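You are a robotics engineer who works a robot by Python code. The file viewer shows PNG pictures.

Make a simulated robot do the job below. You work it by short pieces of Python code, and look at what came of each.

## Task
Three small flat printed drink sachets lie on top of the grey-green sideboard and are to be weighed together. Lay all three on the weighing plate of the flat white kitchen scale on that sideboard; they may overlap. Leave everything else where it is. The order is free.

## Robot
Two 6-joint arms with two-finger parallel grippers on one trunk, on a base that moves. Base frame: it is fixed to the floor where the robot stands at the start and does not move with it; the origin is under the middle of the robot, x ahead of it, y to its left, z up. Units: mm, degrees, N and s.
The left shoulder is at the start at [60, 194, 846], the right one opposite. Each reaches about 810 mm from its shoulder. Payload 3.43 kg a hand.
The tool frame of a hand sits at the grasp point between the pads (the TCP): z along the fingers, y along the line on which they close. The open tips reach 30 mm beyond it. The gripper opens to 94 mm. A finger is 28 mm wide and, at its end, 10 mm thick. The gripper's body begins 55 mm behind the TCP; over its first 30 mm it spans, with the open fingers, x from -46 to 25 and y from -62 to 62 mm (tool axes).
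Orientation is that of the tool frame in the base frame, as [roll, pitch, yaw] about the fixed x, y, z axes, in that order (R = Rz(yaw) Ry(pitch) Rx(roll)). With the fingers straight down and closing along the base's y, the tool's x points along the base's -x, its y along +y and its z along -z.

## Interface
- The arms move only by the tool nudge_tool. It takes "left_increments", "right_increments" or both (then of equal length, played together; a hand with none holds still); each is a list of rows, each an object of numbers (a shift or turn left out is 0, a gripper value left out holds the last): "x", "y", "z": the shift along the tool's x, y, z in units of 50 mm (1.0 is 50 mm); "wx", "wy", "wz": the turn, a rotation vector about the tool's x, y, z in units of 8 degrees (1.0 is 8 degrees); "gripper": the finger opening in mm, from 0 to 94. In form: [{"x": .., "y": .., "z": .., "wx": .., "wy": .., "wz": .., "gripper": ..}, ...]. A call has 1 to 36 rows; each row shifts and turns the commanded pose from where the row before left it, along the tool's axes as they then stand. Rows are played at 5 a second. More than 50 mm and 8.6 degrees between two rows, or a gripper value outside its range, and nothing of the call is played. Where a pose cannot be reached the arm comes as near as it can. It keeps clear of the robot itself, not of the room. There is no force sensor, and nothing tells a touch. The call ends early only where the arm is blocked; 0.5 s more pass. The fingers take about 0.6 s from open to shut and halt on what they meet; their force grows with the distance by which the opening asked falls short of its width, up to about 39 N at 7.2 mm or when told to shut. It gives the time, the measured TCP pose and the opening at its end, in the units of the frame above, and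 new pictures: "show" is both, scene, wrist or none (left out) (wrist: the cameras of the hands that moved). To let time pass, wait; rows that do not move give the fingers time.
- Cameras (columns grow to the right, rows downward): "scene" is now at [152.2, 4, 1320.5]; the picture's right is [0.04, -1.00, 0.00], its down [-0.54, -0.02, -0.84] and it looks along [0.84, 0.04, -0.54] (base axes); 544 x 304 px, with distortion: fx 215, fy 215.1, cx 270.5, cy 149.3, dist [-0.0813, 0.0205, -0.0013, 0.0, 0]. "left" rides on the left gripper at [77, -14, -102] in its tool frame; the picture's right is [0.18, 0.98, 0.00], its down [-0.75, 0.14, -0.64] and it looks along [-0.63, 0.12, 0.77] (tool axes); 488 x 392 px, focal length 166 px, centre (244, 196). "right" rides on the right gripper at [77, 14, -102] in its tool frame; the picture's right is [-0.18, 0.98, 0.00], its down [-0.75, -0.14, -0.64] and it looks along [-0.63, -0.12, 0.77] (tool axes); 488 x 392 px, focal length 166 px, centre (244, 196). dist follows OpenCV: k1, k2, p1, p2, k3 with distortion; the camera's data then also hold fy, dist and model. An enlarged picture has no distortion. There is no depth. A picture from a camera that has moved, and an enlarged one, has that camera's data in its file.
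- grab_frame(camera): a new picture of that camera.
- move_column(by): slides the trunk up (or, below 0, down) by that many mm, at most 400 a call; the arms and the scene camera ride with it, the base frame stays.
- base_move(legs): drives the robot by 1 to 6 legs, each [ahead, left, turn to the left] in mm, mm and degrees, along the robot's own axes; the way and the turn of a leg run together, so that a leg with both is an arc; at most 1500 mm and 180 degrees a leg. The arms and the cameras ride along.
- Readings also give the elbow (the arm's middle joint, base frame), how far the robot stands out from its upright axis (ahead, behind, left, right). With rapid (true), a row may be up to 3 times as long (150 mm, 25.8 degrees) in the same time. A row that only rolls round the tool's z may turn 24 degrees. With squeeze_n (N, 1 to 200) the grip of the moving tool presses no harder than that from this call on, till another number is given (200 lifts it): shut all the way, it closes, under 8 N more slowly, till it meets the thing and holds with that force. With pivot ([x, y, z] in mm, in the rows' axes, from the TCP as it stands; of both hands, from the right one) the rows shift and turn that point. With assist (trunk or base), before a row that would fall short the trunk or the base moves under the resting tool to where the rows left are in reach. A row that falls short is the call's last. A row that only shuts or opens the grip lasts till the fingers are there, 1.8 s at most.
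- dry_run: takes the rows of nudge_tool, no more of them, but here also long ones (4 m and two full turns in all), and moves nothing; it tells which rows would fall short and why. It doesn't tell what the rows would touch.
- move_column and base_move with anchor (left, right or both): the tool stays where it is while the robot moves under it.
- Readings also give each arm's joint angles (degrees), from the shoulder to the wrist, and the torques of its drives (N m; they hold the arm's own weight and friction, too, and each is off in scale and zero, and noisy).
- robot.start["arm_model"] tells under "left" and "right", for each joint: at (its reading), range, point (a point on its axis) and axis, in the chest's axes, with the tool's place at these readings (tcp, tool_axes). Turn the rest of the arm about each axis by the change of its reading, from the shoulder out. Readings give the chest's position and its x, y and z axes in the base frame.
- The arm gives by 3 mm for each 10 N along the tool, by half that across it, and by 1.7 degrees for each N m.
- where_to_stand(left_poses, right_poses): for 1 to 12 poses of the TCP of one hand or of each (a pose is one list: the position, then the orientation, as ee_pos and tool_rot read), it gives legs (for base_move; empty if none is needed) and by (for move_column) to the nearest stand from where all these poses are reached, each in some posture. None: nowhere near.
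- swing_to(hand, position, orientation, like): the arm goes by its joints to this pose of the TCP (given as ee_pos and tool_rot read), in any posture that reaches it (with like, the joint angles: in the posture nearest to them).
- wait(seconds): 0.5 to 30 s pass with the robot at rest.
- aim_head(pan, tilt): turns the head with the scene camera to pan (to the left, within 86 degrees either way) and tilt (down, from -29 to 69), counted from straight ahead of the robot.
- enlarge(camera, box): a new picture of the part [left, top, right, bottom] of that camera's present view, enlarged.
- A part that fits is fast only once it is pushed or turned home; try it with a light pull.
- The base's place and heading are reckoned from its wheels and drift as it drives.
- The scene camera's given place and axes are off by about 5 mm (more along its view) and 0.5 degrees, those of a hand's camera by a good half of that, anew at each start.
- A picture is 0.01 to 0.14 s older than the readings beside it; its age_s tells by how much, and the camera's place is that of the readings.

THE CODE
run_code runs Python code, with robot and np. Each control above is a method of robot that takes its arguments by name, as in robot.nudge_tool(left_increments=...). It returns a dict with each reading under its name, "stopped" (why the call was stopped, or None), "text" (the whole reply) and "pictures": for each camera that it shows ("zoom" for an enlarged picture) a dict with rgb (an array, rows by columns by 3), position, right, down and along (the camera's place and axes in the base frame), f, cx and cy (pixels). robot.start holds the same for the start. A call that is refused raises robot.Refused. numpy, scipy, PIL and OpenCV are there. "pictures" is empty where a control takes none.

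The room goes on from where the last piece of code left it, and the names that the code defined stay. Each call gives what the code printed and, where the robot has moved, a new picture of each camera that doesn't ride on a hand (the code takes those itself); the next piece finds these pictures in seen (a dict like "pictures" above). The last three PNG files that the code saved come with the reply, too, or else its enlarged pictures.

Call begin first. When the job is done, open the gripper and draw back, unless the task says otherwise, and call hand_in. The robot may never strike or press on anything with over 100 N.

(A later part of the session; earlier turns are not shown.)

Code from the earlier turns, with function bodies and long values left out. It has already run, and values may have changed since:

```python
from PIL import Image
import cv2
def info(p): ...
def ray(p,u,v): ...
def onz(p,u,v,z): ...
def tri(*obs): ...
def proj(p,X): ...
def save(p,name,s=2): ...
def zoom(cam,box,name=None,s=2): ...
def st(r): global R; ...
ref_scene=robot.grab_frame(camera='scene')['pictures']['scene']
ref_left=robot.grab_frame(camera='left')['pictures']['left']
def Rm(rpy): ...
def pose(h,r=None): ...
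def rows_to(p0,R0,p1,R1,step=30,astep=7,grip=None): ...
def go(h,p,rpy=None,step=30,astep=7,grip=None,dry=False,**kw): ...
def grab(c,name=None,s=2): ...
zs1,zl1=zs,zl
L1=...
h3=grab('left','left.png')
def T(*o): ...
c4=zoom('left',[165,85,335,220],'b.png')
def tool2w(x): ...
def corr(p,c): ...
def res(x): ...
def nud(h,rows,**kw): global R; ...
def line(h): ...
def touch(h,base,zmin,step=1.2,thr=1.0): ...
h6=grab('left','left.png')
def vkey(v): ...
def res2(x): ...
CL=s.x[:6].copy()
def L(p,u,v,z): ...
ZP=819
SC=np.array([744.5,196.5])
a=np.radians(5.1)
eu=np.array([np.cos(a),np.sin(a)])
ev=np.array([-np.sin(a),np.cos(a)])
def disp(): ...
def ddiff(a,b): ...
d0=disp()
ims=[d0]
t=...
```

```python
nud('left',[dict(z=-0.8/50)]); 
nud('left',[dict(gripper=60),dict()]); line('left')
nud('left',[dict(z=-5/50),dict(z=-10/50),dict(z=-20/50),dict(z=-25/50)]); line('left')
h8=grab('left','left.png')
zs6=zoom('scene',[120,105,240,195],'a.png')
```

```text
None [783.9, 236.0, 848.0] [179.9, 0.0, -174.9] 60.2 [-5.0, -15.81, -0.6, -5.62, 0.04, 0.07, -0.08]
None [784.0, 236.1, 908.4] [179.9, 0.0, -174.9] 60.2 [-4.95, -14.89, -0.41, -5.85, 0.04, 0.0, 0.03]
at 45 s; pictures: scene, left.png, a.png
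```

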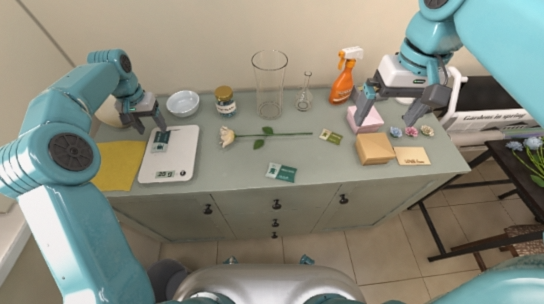

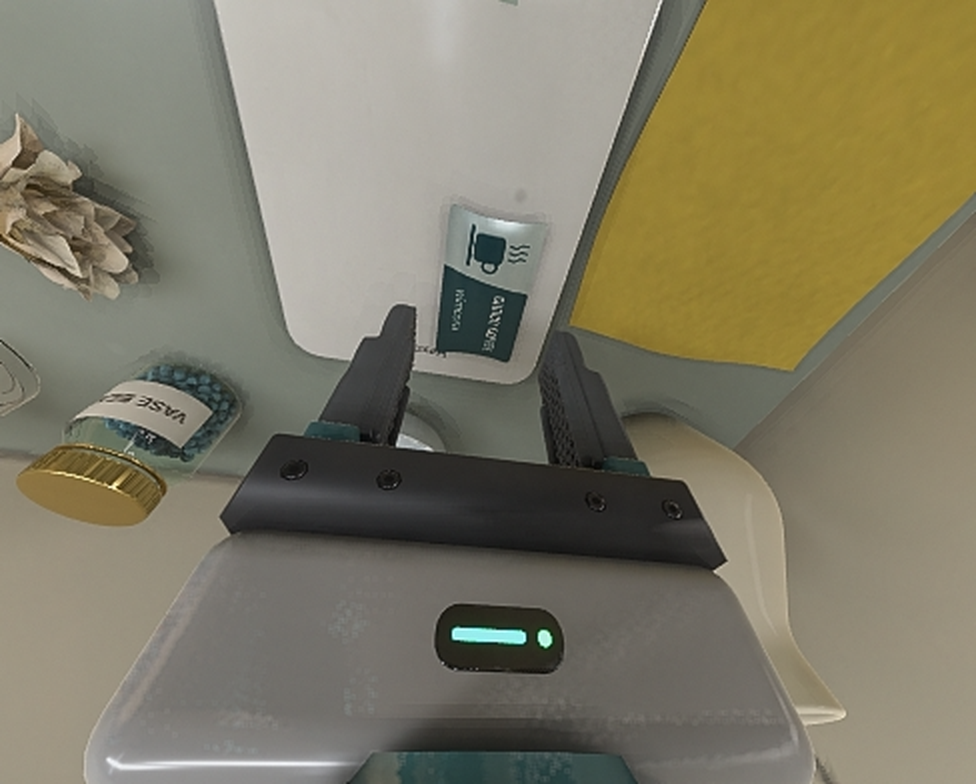

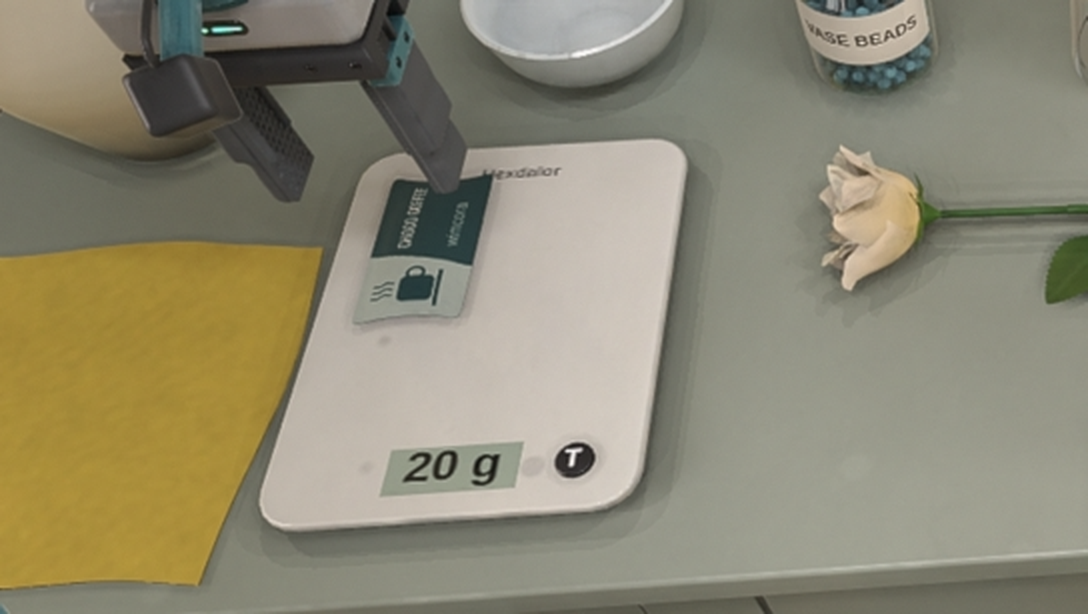

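```python
go('left',[700,80,930],[180,0,140],grip=66)
go('left',[680,-165,890],[180,0,76],dry=True)
go('left',[680,-165,890],[180,0,76])
h9=grab('left','left.png')
v1=zoom('left',[165,85,335,220],'b.png')
```

```text
left stopped None [700.9, 78.8, 929.9] [179.6, 0.2, 140.3] 66.2 q [-6.5, 22.3, 0.0, 94.9, -22.0, 66.3, -23.4] tau [-3.89, -10.48, -0.34, -5.67, 0.12, 0.1, -0.07] chest [221.7, -132.2, 946.5]
every row is in reach
left stopped None [677.3, -163.8, 891.3] [-179.7, 0.5, 76.1] 66.2 q [-33.2, 41.3, 0.0, 88.1, -18.2, 63.2, -60.4] tau [-4.47, -13.94, -0.64, -5.02, 0.09, -0.14, 0.04] chest [221.5, -132.1, 946.5]
at 50 s; pictures: scene, left.png, b.png
```

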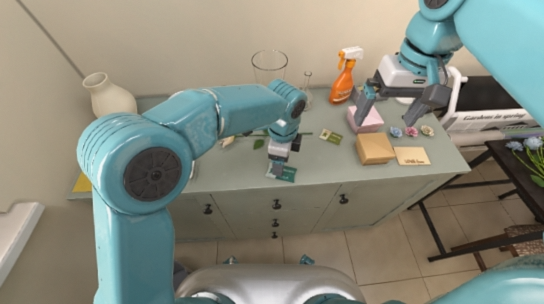

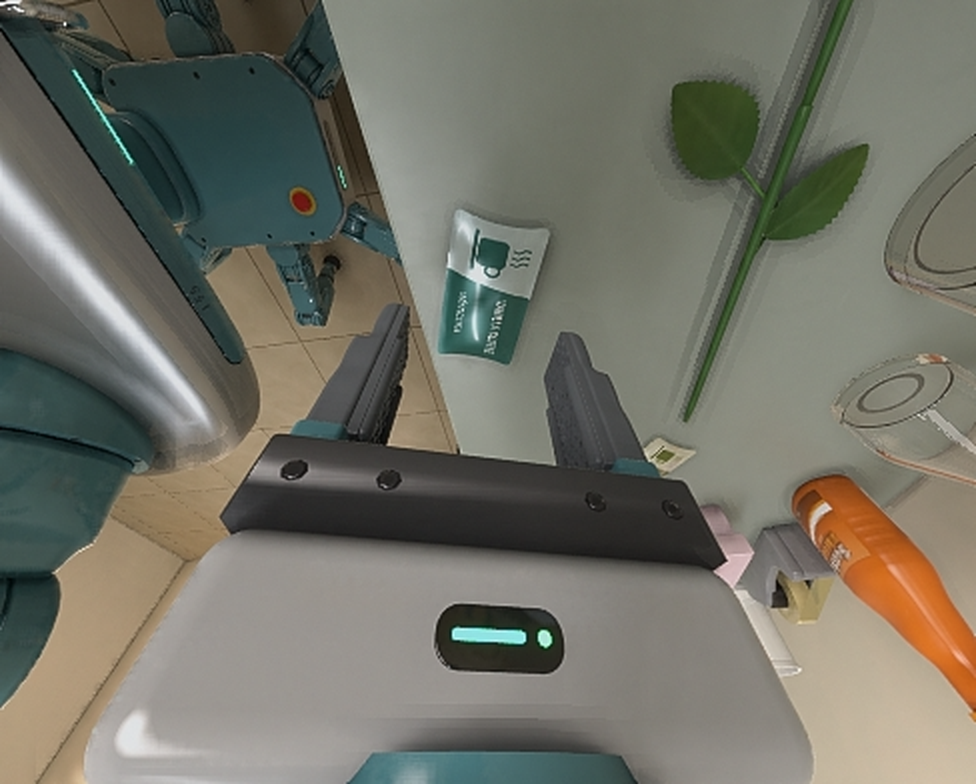

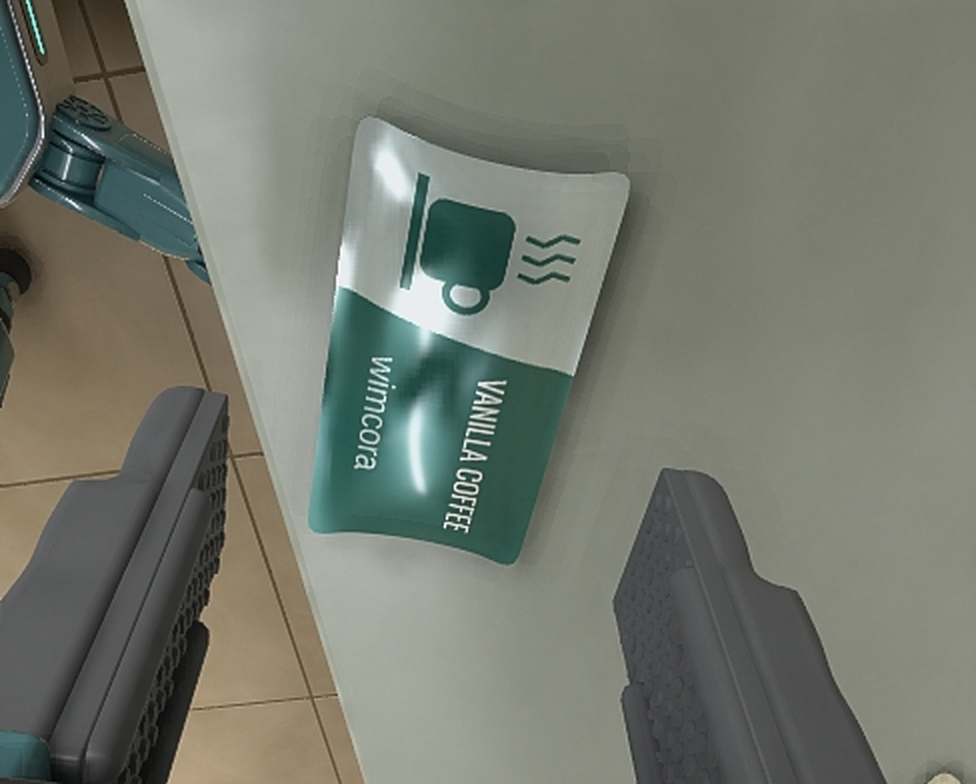

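```python
def sach(p,cs,z=802.5):
    P=np.array([L(p,u,v,z) for u,v in cs]); c=P.mean(0)
    d=(P[0]-P[3])+(P[1]-P[2]); yaw=np.degrees(np.arctan2(d[1],d[0]))
    print(P,c,yaw,np.linalg.norm(P-np.roll(P,1,0),axis=1)); return c,yaw
# check on the known choco grasp picture
c,yw=sach(c4,[(339,156),(678,226),(531,678),(284,639)])
c,yw=sach(v1,[(361,114),(633,171),(516,568),(307,531)])
go('left',[c[0],c[1],860],[180,0,yw],step=12)
go('left',[c[0],c[1],839],[180,0,yw],step=7)
v2=zoom('left',[165,85,335,220],'b.png')
```

```text
[[691.   81.8 802.5]
 [741.   90.4 802.5]
 [757.   -0.6 802.5]
 [705.8  -8.3 802.5]] [723.7  40.9 802.5] 99.62276422816889 [91.3 50.7 92.4 51.8]
[[ 665.9 -116.9  802.5]
 [ 715.2 -129.3  802.5]
 [ 691.8 -218.8  802.5]
 [ 641.9 -205.   802.5]] [ 678.7 -167.5  802.5] 75.05295842853766 [91.3 50.9 92.5 51.8]
left stopped None [680.2, -167.7, 860.1] [179.8, -0.1, 74.8] 66.2 q [-32.6, 44.1, 0.0, 89.8, -19.9, 58.8, -60.1] tau [-4.79, -13.65, -0.43, -5.48, -0.01, -0.07, -0.02] chest [221.7, -132.5, 946.5]
left stopped None [680.4, -167.4, 838.7] [180.0, -0.2, 75.3] 66.2 q [-31.9, 45.7, 0.0, 91.5, -20.9, 55.5, -58.7] tau [-4.41, -13.7, -0.34, -5.38, -0.01, -0.07, 0.05] chest [221.4, -132.4, 946.5]
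at 52 s; pictures: scene, b.png
```

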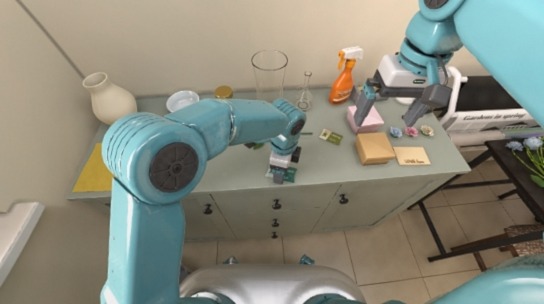

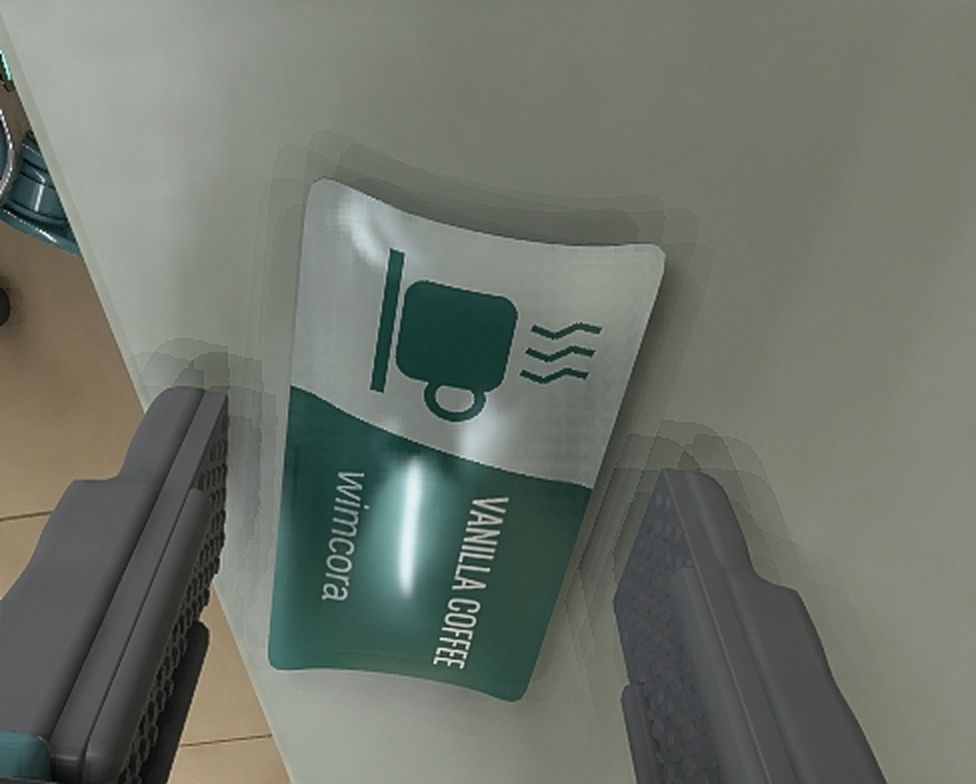

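```python
nud('left',[dict(y=-1/50,z=3/50),dict(z=2.5/50)]); line('left')
def touch2(h,zmin,step=1.0):
    base=[R[h+'_joint torques']]
    for i in range(12):
        if R[h+'_ee_pos'][2]<zmin: print('zmin'); return False
        nud(h,[dict(z=step/50)]); line(h)
        t=np.array(R[h+'_joint torques']); b=np.mean(base,0)
        if R['stopped'] or (t[1]-b[1])+(t[3]-b[3])>1.4 or abs(t[5]-b[5])>0.25 or abs(t[4]-b[4])>0.25: print('touch'); return True
        base.append(t)
    return False
ok=touch2('left',828)
nud('left',[dict(z=-1.0/50)]); line('left')
v2=zoom('left',[165,85,335,220],'a.png')
```

```text
None [676.7, -166.7, 833.3] [179.9, -0.2, 75.3] 66.2 [-4.41, -13.44, -0.54, -5.0, 0.02, -0.05, 0.05]
None [676.7, -166.7, 833.3] [179.9, -0.1, 75.3] 66.2 [-4.69, -14.01, -0.72, -4.83, 0.07, 0.01, -0.04]
None [676.7, -167.0, 833.0] [179.9, -0.1, 75.3] 66.2 [-4.03, -13.53, -0.33, -4.51, -0.1, -0.07, 0.04]
None [676.8, -167.5, 831.5] [179.9, -0.1, 75.3] 66.2 [-4.45, -13.56, -0.35, -4.72, -0.01, -0.13, 0.05]
None [677.4, -167.6, 830.3] [180.0, -0.1, 75.3] 66.2 [-4.13, -13.44, -0.43, -4.61, 0.02, -0.02, -0.02]
None [677.4, -167.6, 830.3] [180.0, -0.1, 75.3] 66.2 [-3.94, -12.33, -0.49, -4.4, -0.03, -0.23, 0.02]
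touch
None [677.4, -167.6, 830.2] [180.0, -0.1, 75.3] 66.2 [-4.6, -14.24, -0.37, -4.6, -0.03, 0.07, 0.03]
at 55 s; pictures: scene, a.png
```

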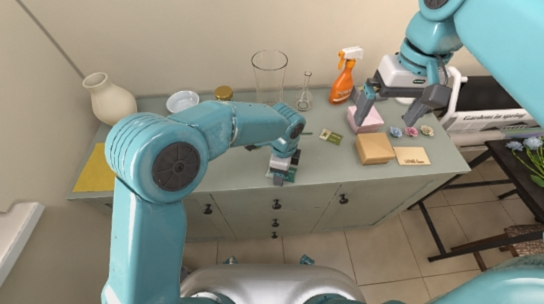

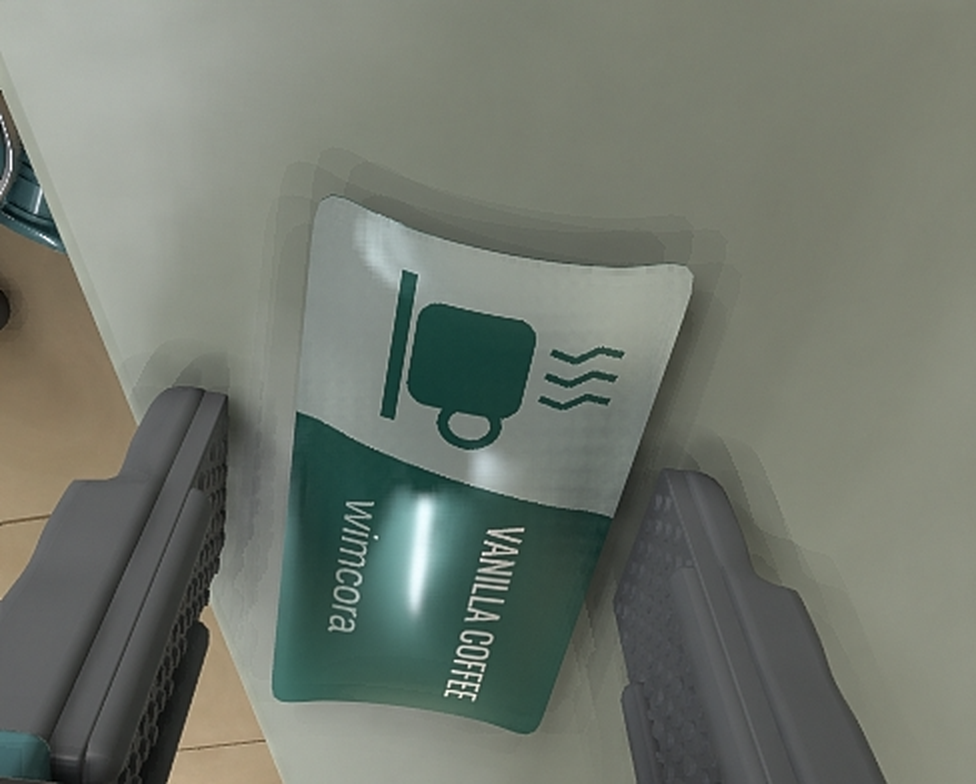

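```python
nud('left',[dict(gripper=0)],squeeze_n=8); nud('left',[dict(),dict()]); line('left')
if R['left_width']>40:
    nud('left',[dict(z=-5/50)]*4); line('left')
v2=zoom('left',[165,85,335,220],'a.png')
```

```text
None [677.3, -167.9, 830.3] [180.0, -0.1, 75.3] 51.3 [-4.4, -13.78, -0.74, -5.23, -0.02, -0.02, 0.02]
None [676.7, -167.9, 849.8] [180.0, -0.1, 75.3] 51.3 [-4.66, -14.13, -0.46, -5.57, 0.07, 0.07, 0.01]
at 58 s; pictures: scene, a.png
```

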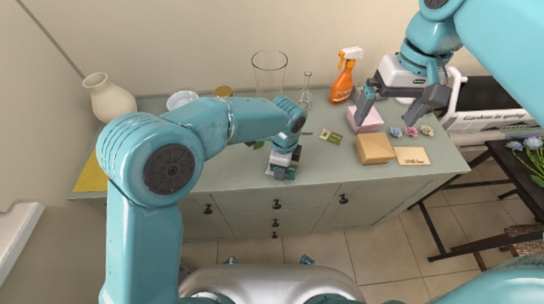

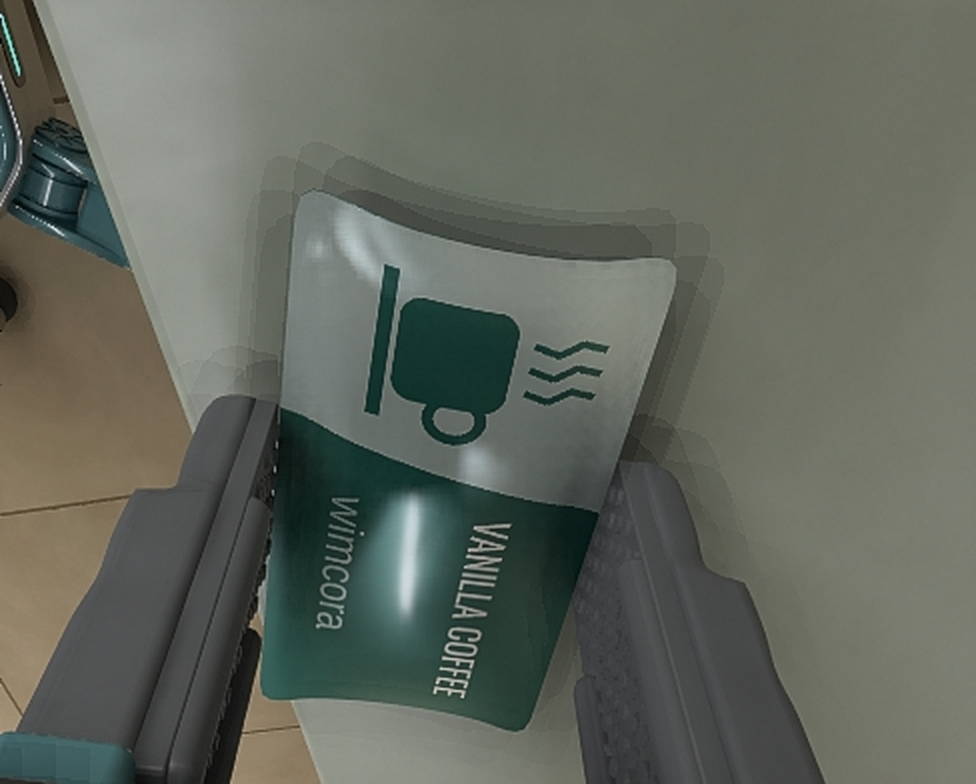

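```python
go('left',[680,-160,905],[180,0,76],step=15)
go('left',[705,60,915],[180,0,140],step=20,astep=6)
t=SC+42*eu-35*ev; print(t)
go('left',[*t,895],[180,0,185.1],step=15,astep=6)
go('left',[*t,857],[180,0,185.1],step=8)
h7=grab('left','left.png')
zs6=zoom('scene',[120,105,240,195],'a.png')
```

```text
left stopped None [679.7, -160.9, 905.6] [180.0, 0.0, 75.8] 51.3 q [-33.5, 40.4, 0.0, 86.6, -18.5, 65.6, -61.0] tau [-4.54, -12.82, -0.51, -5.58, -0.02, 0.02, 0.02] chest [221.6, -132.5, 946.5]
left stopped None [706.0, 61.6, 915.9] [179.7, -0.3, 140.1] 51.3 q [-8.0, 25.0, 0.0, 94.8, -22.4, 64.8, -21.2] tau [-4.65, -11.47, -0.39, -5.36, -0.09, 0.07, -0.01] chest [221.5, -132.8, 946.5]
[789.4 165.4]
left stopped None [789.6, 163.8, 893.7] [-179.5, -0.1, -174.9] 51.3 q [5.3, 39.7, 0.0, 66.0, -20.4, 73.5, 5.7] tau [-4.97, -14.46, -0.43, -5.59, -0.07, -0.13, 0.01] chest [221.3, -132.4, 946.5]
left stopped None [789.4, 166.1, 856.1] [180.0, 0.0, -175.0] 51.3 q [6.8, 41.4, 0.0, 70.1, -21.7, 67.6, 6.6] tau [-5.08, -15.02, -0.36, -5.69, 0.1, 0.08, -0.02] chest [221.4, -132.4, 946.5]
at 66 s; pictures: scene, left.png, a.png
```

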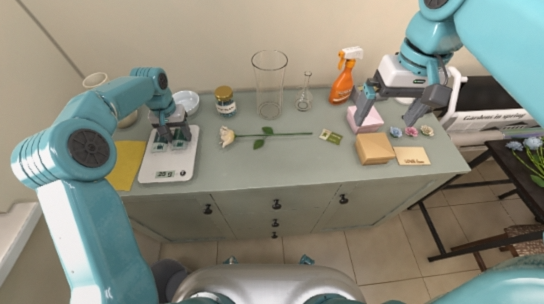

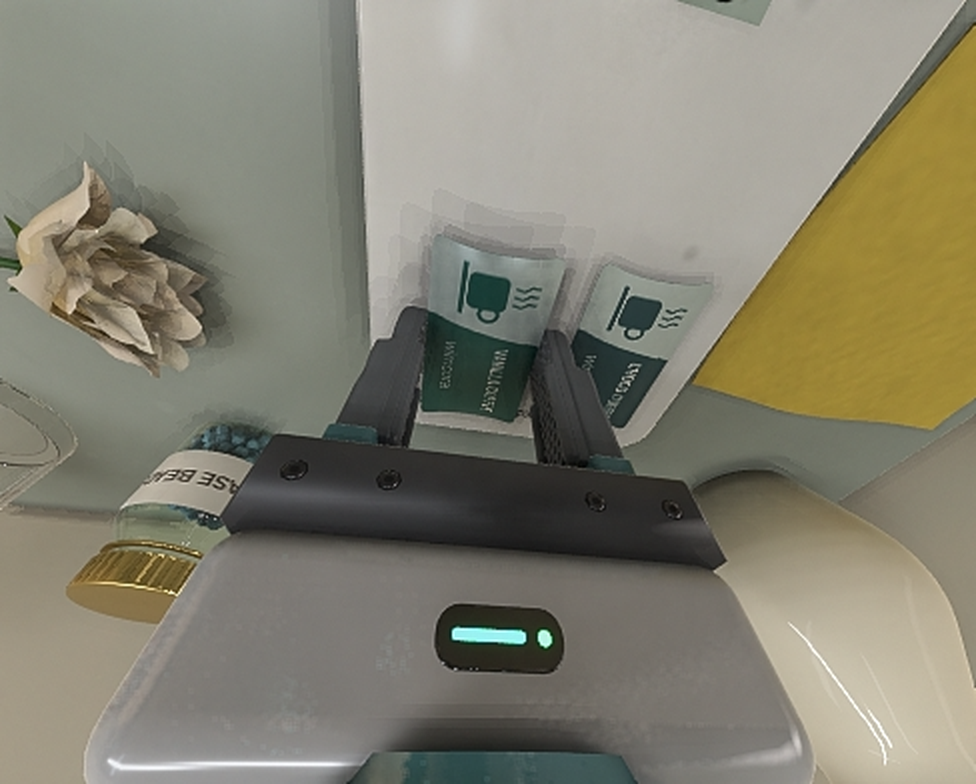

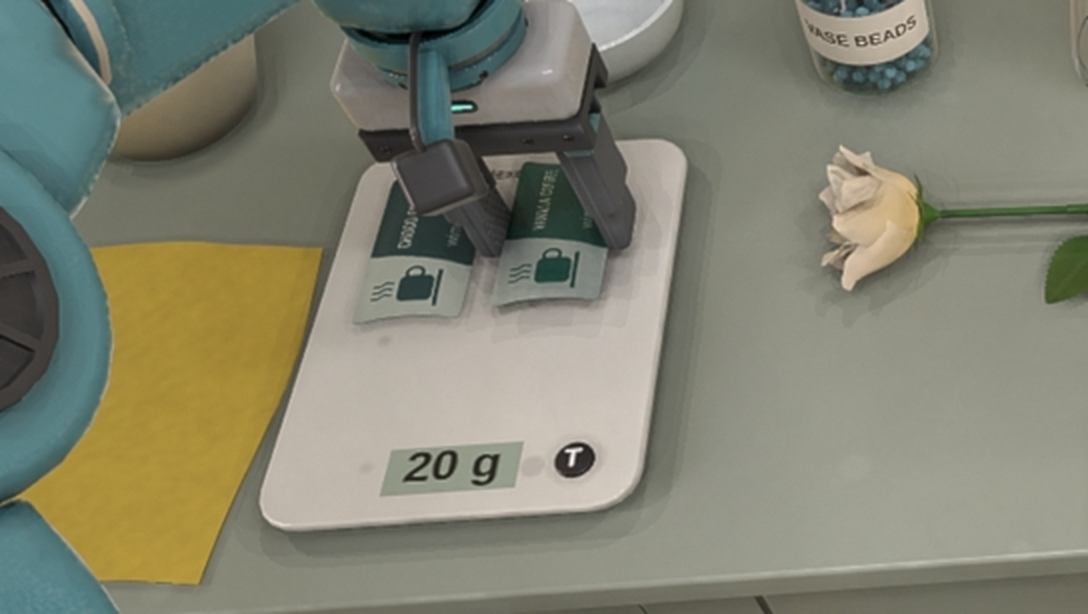

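```python
d0=disp(); ims=[d0]
nud('left',[dict(z=2.5/50),dict(z=2.5/50)]); line('left')
for i in range(5):
    d=disp(); ims.append(d); n=ddiff(d,d0); print(n)
    if n>100 or R['left_ee_pos'][2]<847.2: break
    nud('left',[dict(z=1.0/50),dict()]); line('left')
Image.fromarray(np.vstack([im[::2,::2] for im in ims])).save('b.png')
if R['left_ee_pos'][2]<850.5:
    nud('left',[dict(z=-0.8/50)]); 
    nud('left',[dict(gripper=58),dict()]); line('left')
    nud('left',[dict(z=-5/50),dict(z=-10/50),dict(z=-20/50),dict(z=-25/50)]); line('left')
h8=grab('left','left.png')
zs6=zoom('scene',[120,105,240,195],'a.png')
```

```text
None [788.2, 165.7, 851.1] [180.0, 0.0, -175.0] 51.3 [-5.65, -15.61, -0.44, -5.26, 0.06, -0.06, -0.01]
0
None [789.6, 166.2, 850.2] [180.0, 0.0, -175.0] 51.3 [-5.37, -15.27, -0.65, -5.09, -0.04, -0.07, 0.04]
0
None [789.2, 166.6, 848.0] [180.0, 0.0, -175.0] 51.3 [-5.47, -15.28, -0.62, -5.2, 0.05, -0.07, 0.03]
0
None [789.9, 166.9, 847.7] [180.0, 0.0, -175.0] 51.3 [-5.35, -15.09, -0.49, -5.13, 0.02, -0.08, -0.02]
0
None [789.8, 166.9, 847.6] [-179.9, 0.0, -175.0] 51.3 [-4.73, -14.17, -0.32, -4.82, 0.18, 0.1, -0.05]
2929
None [789.7, 166.8, 848.2] [180.0, 0.0, -175.0] 58.5 [-5.59, -15.5, -0.41, -5.41, -0.01, -0.02, -0.02]
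None [788.8, 165.2, 908.3] [-179.9, 0.0, -175.0] 58.5 [-6.17, -14.87, -0.37, -5.94, 0.03, 0.09, 0.04]
at 72 s; pictures: scene, b.png, left.png, a.png
```

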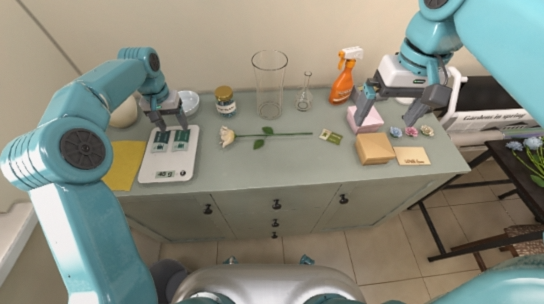

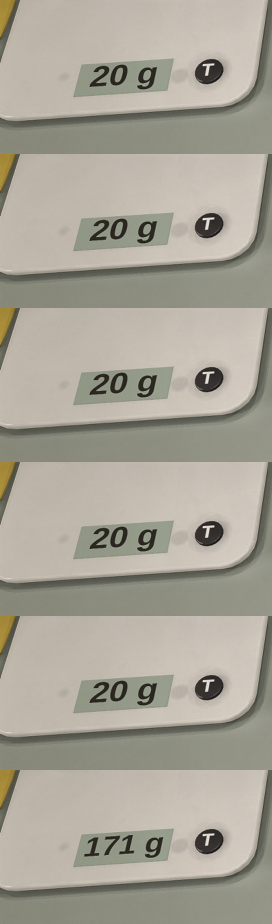

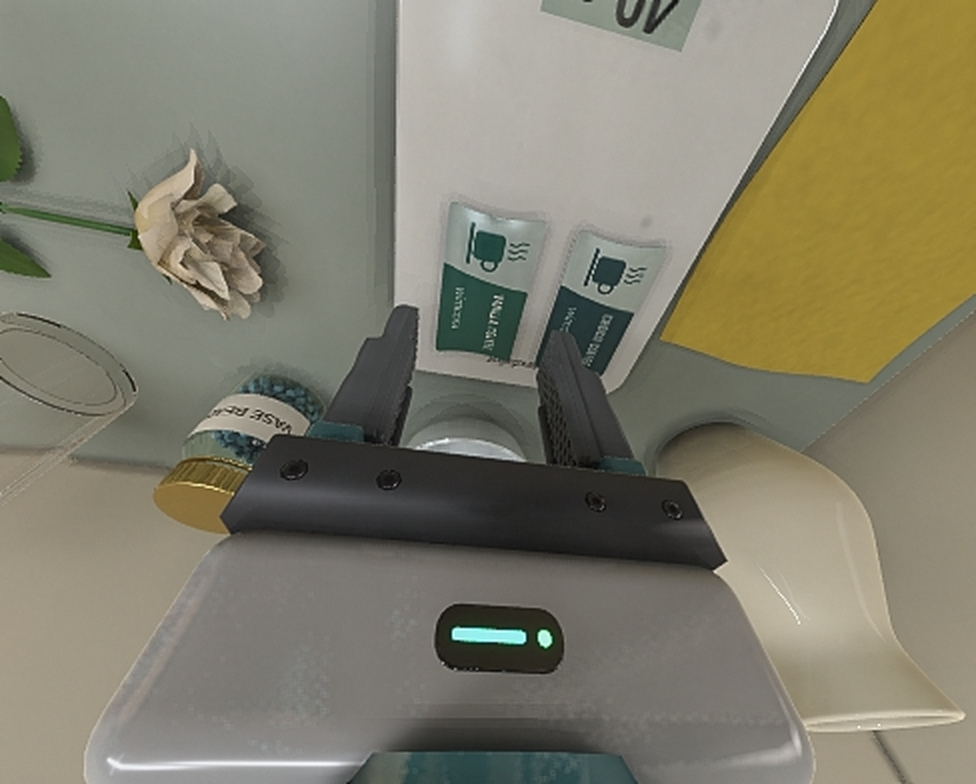

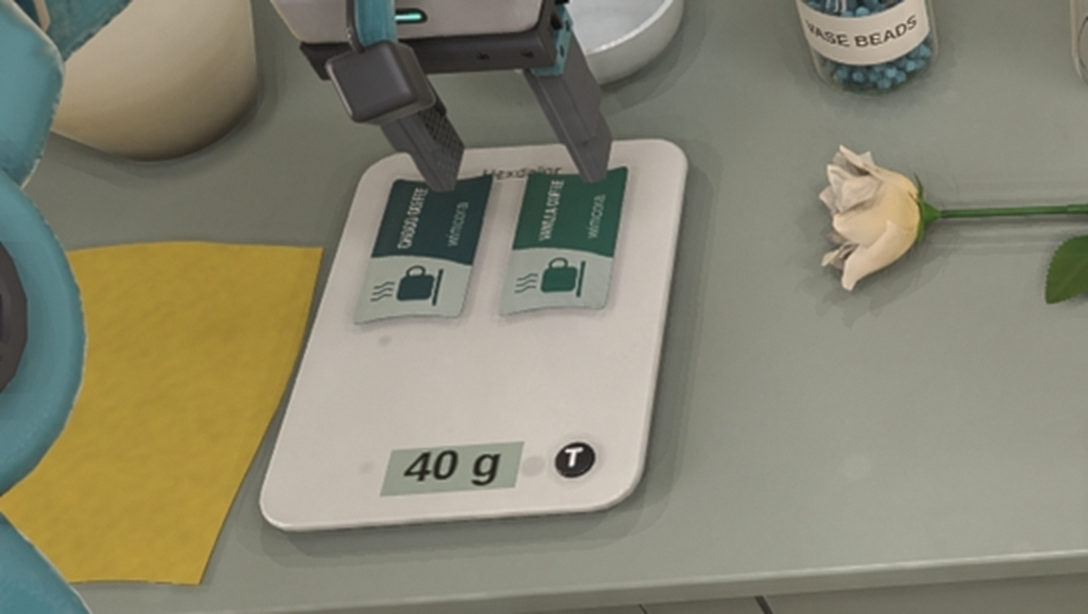

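```python
go('left',[720,100,950],[180,0,150],grip=60)
go('left',[690,-60,950],[180,0,80])
sc=grab('scene','a.png')
print('table feet',[onz(sc,u,v,0) for u,v in [(430,259),(409,208)]])
print('ginger',np.mean([L(zl1,u,v,802) for u,v in L1['gin']],0))
print('spray nozzle',T((corr(ref_left,CL),(182,487)),(ref_scene,(680,104))))
print('vase top',onz(ref_scene,270,68,1050),onz(ref_scene,270,50,1050),'flask',onz(ref_scene,304,104,805),'pink',onz(ref_scene,356,134,800),onz(ref_scene,347,118,800),'orange',onz(ref_scene,355,146,800),onz(ref_scene,362,165,800))
```

```text
left stopped None [720.0, 100.5, 948.6] [179.5, 0.0, 149.8] 60.3 q [-4.6, 24.5, 0.0, 86.1, -21.5, 72.1, -18.3] tau [-3.75, -11.57, -0.27, -5.64, 0.13, 0.09, -0.01] chest [221.7, -132.2, 946.5]
left stopped None [691.9, -58.3, 951.9] [179.9, 0.1, 80.2] 60.3 q [-24.3, 29.4, 0.0, 89.1, -19.2, 71.1, -67.5] tau [-3.96, -11.89, -0.37, -5.06, 0.08, -0.11, 0.02] chest [221.4, -132.0, 946.5]
table feet [array([  510.4, -1100.3,     0. ]), array([  833.6, -1079.9,     0. ])]
ginger [ 818.  -343.7  802. ]
spray nozzle (array([ 956.3, -344.4, 1030.6]), [5.8, 5.8])
vase top [ 853.  -132.6 1050. ] [ 941.8 -132.7 1050. ] flask [ 977.8 -264.9  805. ] pink [ 831.5 -438.   800. ] [ 908.8 -421.8  800. ] orange [ 778.9 -422.2  800. ] [ 703.5 -428.   800. ]
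at 76 s; pictures: scene, a.png
```

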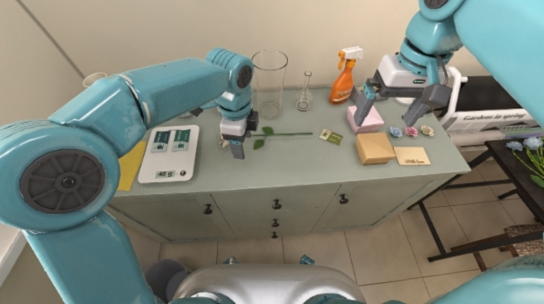

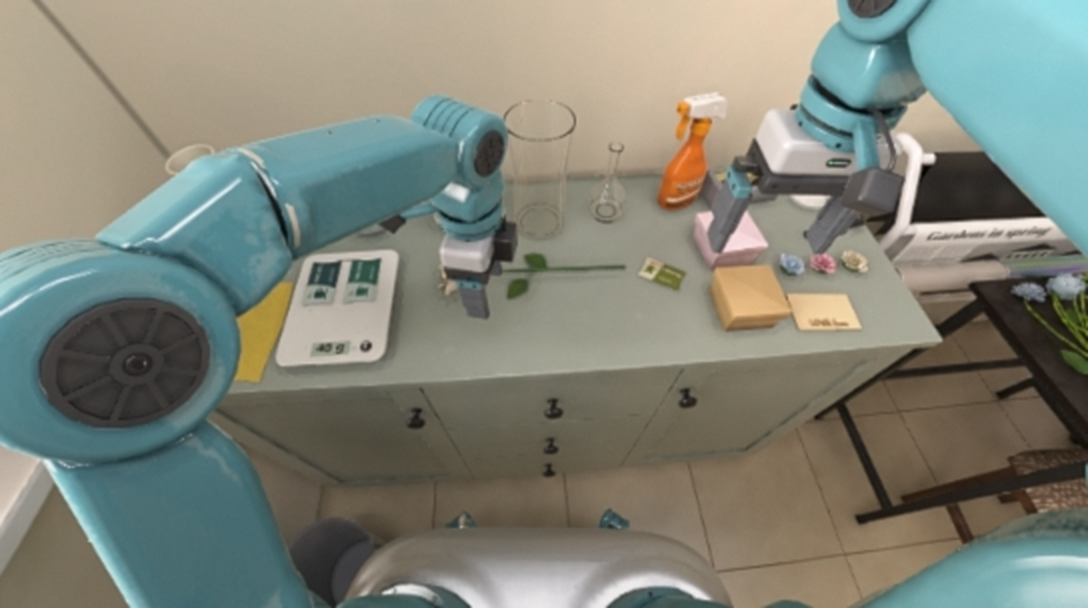

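```python
st(robot.base_move(legs=[[20,-260,0]]))
h10=grab('left','left.png')
sc=grab('scene','a.png')
go('left',[815,-344,900],[180,0,61],dry=True)
```

```text
stopped None t 80.3 base [241.3, -390.1, -0.2] chest [240.3, -389.7, 946.0]
  left [711.2, -319.4, 951.5] [-180.0, 0.1, 80.3] 60.3 [-24.2, 29.5, 0.0, 89.1, -19.2, 71.0, -67.4]
  right [665.5, -620.5, 1103.3] [179.9, 0.1, 179.8] 94.2 [-14.3, 11.7, 0.0, 75.9, -19.6, 97.0, 12.7]
every row is in reach
at 80 s; pictures: scene, left.png, a.png
```

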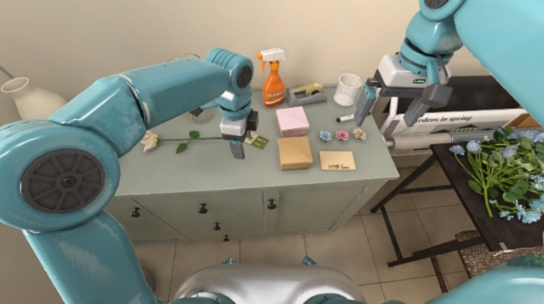

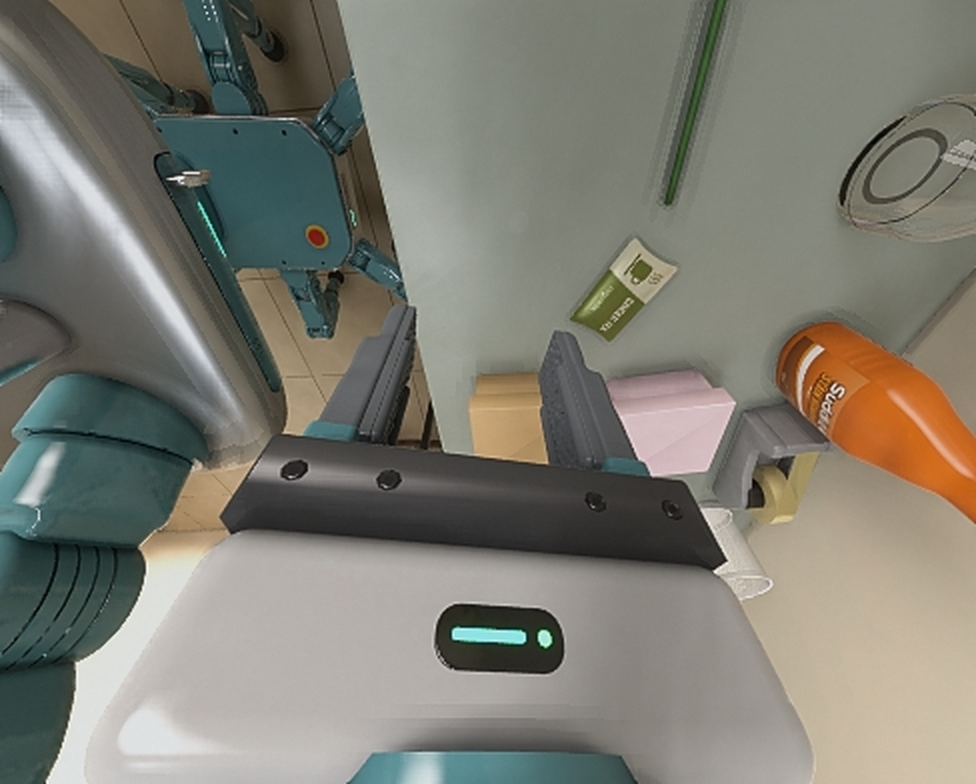

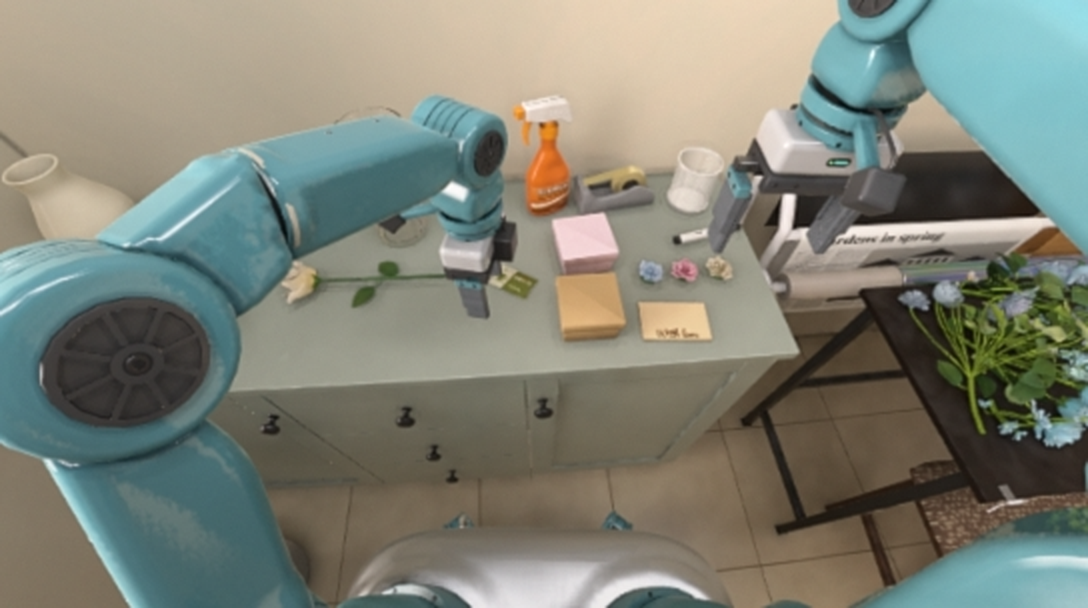

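```python
c,yw=sach(h10,[(635,235),(679,268),(611,342),(569,317)],802)
go('left',[c[0]-8,c[1],895],[180,0,yw],step=20)
h11=grab('left','left.png')
g1=zoom('left',[165,85,335,220],'b.png')
```

```text
[[ 817.8 -300.4  802. ]
 [ 857.9 -323.1  802. ]
 [ 822.8 -388.   802. ]
 [ 781.9 -364.5  802. ]] [ 820.1 -344.   802. ] 61.156773365522305 [73.5 46.  73.8 47.2]
left stopped None [812.1, -342.8, 893.0] [-179.9, 0.0, 61.1] 60.3 q [-20.2, 52.2, 0.0, 60.0, -19.4, 76.0, -92.3] tau [-5.87, -16.28, -0.5, -5.89, -0.07, 0.03, 0.01] chest [238.0, -389.6, 945.9]
at 82 s; pictures: scene, left.png, b.png
```

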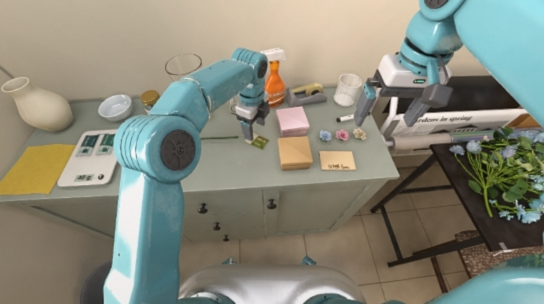

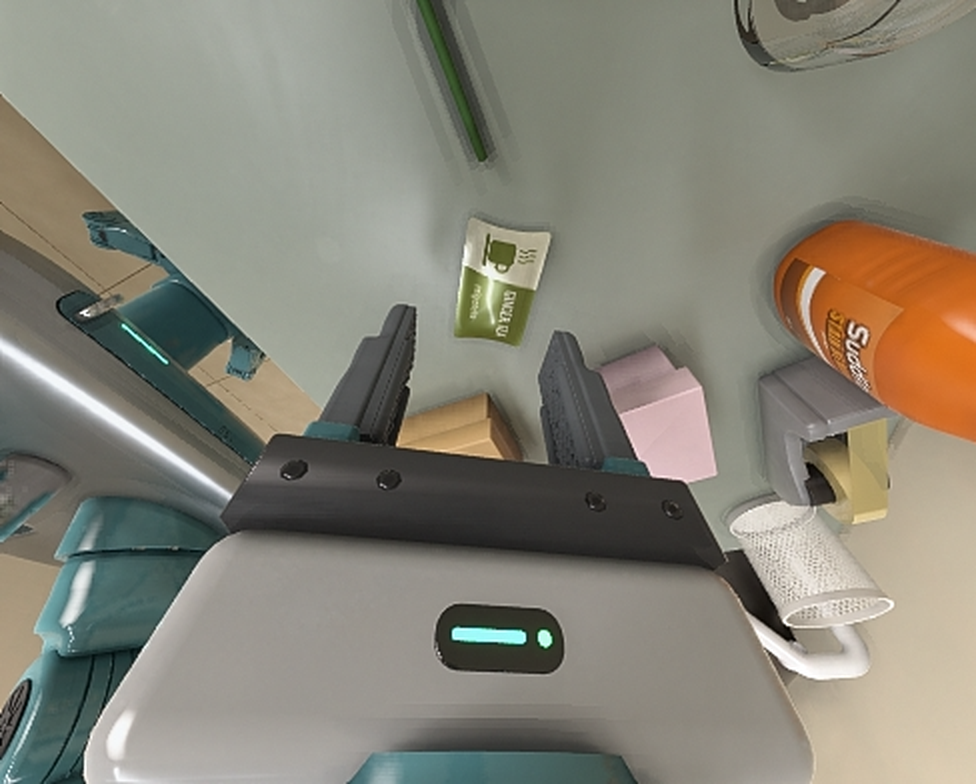

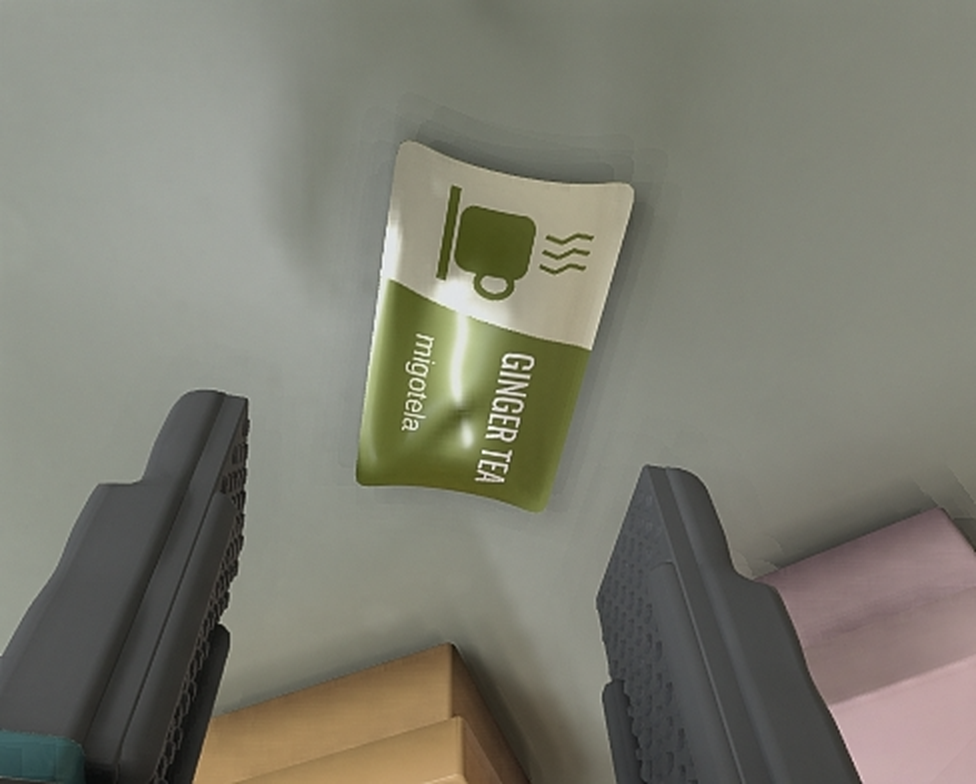

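```python
print('pink top',T((corr(h11,CL),(701,385)),(corr(h10,CL),(736,400)),(sc,(551,218))))
print('orange top',T((corr(h11,CL),(490,418)),(sc,(555,276))))
c,yw=sach(g1,[(401,139),(637,183),(544,515),(354,485)],802)
go('left',[c[0],c[1],865],[180,0,yw],step=10)
go('left',[c[0],c[1],839],[180,0,yw],step=7)
h12=grab('left','left.png')
g2=zoom('left',[165,85,335,220],'b.png')
```

```text
pink top (array([ 915.5, -410.1,  854.1]), [0.7, 1.5, 2.2])
orange top (array([ 795.4, -412.3,  842.6]), [4.0, 4.0])
[[ 817.5 -301.2  802. ]
 [ 857.3 -322.4  802. ]
 [ 821.6 -388.2  802. ]
 [ 781.6 -366.3  802. ]] [ 819.5 -344.5  802. ] 61.28779921148699 [74.3 45.1 74.9 45.6]
left stopped None [821.0, -345.8, 864.7] [-180.0, -0.1, 61.1] 60.3 q [-19.2, 55.2, 0.0, 59.7, -19.9, 73.0, -92.2] tau [-6.04, -16.07, -0.34, -5.4, -0.06, -0.13, 0.0] chest [238.4, -389.6, 945.9]
left stopped None [818.1, -343.8, 841.5] [179.9, -0.1, 61.7] 60.3 q [-18.3, 55.7, 0.0, 63.6, -20.6, 68.6, -90.9] tau [-5.65, -16.2, -0.53, -5.71, -0.02, -0.06, -0.01] chest [238.3, -389.6, 945.9]
at 84 s; pictures: scene, left.png, b.png
```

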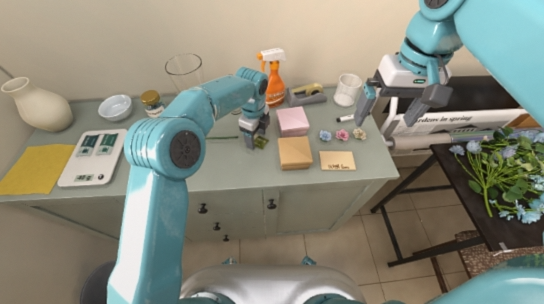

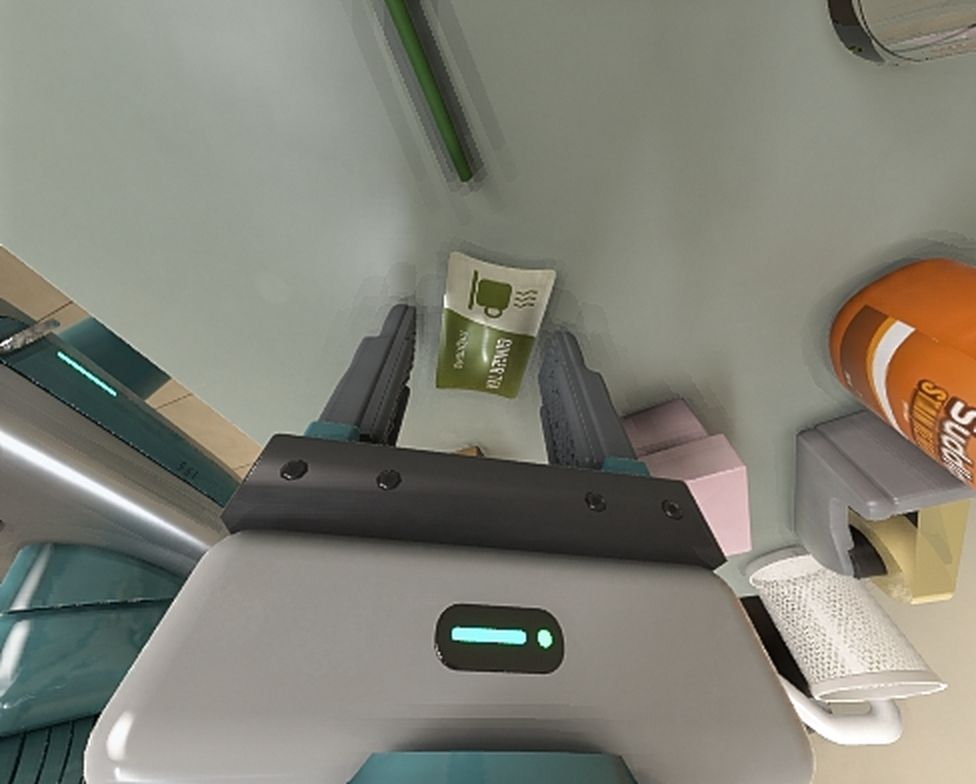

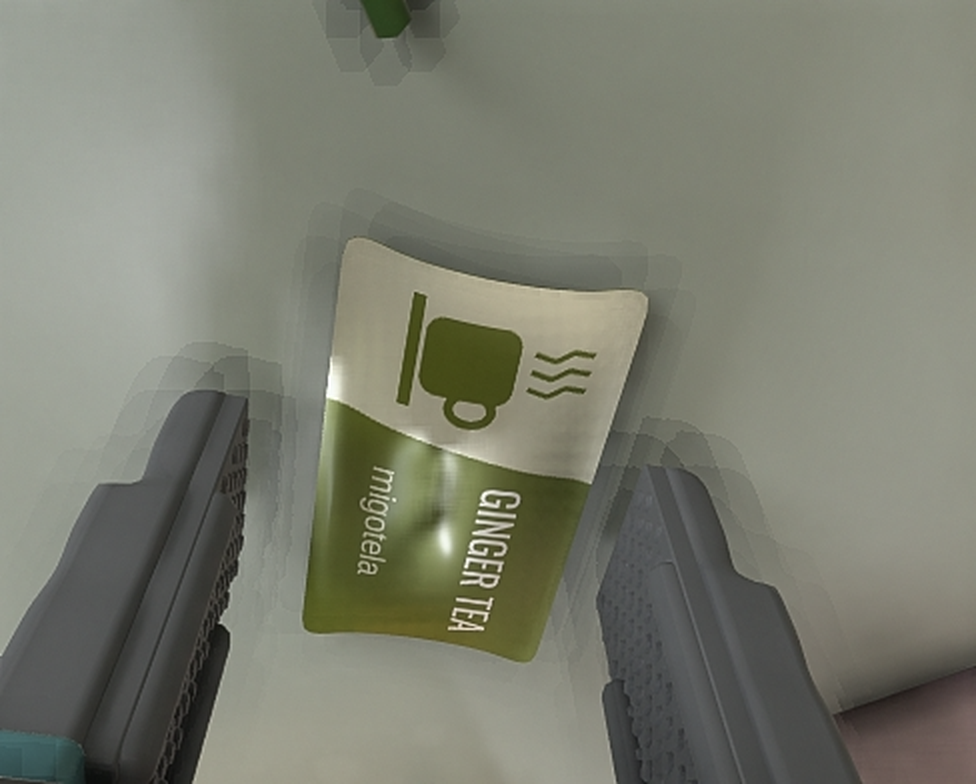

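```python
nud('left',[dict(y=1/50,z=3.5/50),dict(z=3/50)]); line('left')
ok=touch2('left',828)
nud('left',[dict(z=-1.0/50)]); line('left')
g2=zoom('left',[165,85,335,220],'a.png')
```

```text
None [817.8, -345.0, 833.4] [179.9, -0.1, 61.7] 60.3 [-5.81, -16.14, -0.63, -5.11, -0.04, -0.14, -0.01]
None [817.8, -345.0, 833.4] [179.9, -0.1, 61.7] 60.3 [-6.29, -16.65, -0.44, -5.51, 0.02, -0.05, -0.03]
None [819.3, -344.3, 832.8] [179.9, -0.1, 61.7] 60.3 [-5.57, -16.17, -0.39, -6.0, 0.0, 0.0, -0.07]
None [816.8, -344.8, 831.6] [179.9, -0.1, 61.7] 60.3 [-6.04, -16.85, -0.68, -5.42, -0.06, -0.09, -0.01]
None [818.0, -343.9, 832.2] [179.9, -0.1, 61.7] 60.3 [-5.58, -16.22, -0.28, -5.17, 0.03, -0.05, 0.07]
None [818.1, -343.9, 829.5] [179.9, -0.1, 61.7] 60.3 [-5.28, -15.52, -0.48, -5.27, 0.01, -0.05, 0.01]
None [818.1, -343.9, 829.5] [179.9, 0.0, 61.7] 60.3 [-5.44, -14.77, -0.06, -5.0, -0.05, -0.07, -0.01]
touch
None [819.2, -343.7, 831.6] [179.9, 0.0, 61.7] 60.3 [-5.95, -16.69, -0.44, -5.27, -0.03, -0.17, -0.04]
at 88 s; pictures: scene, a.png
```

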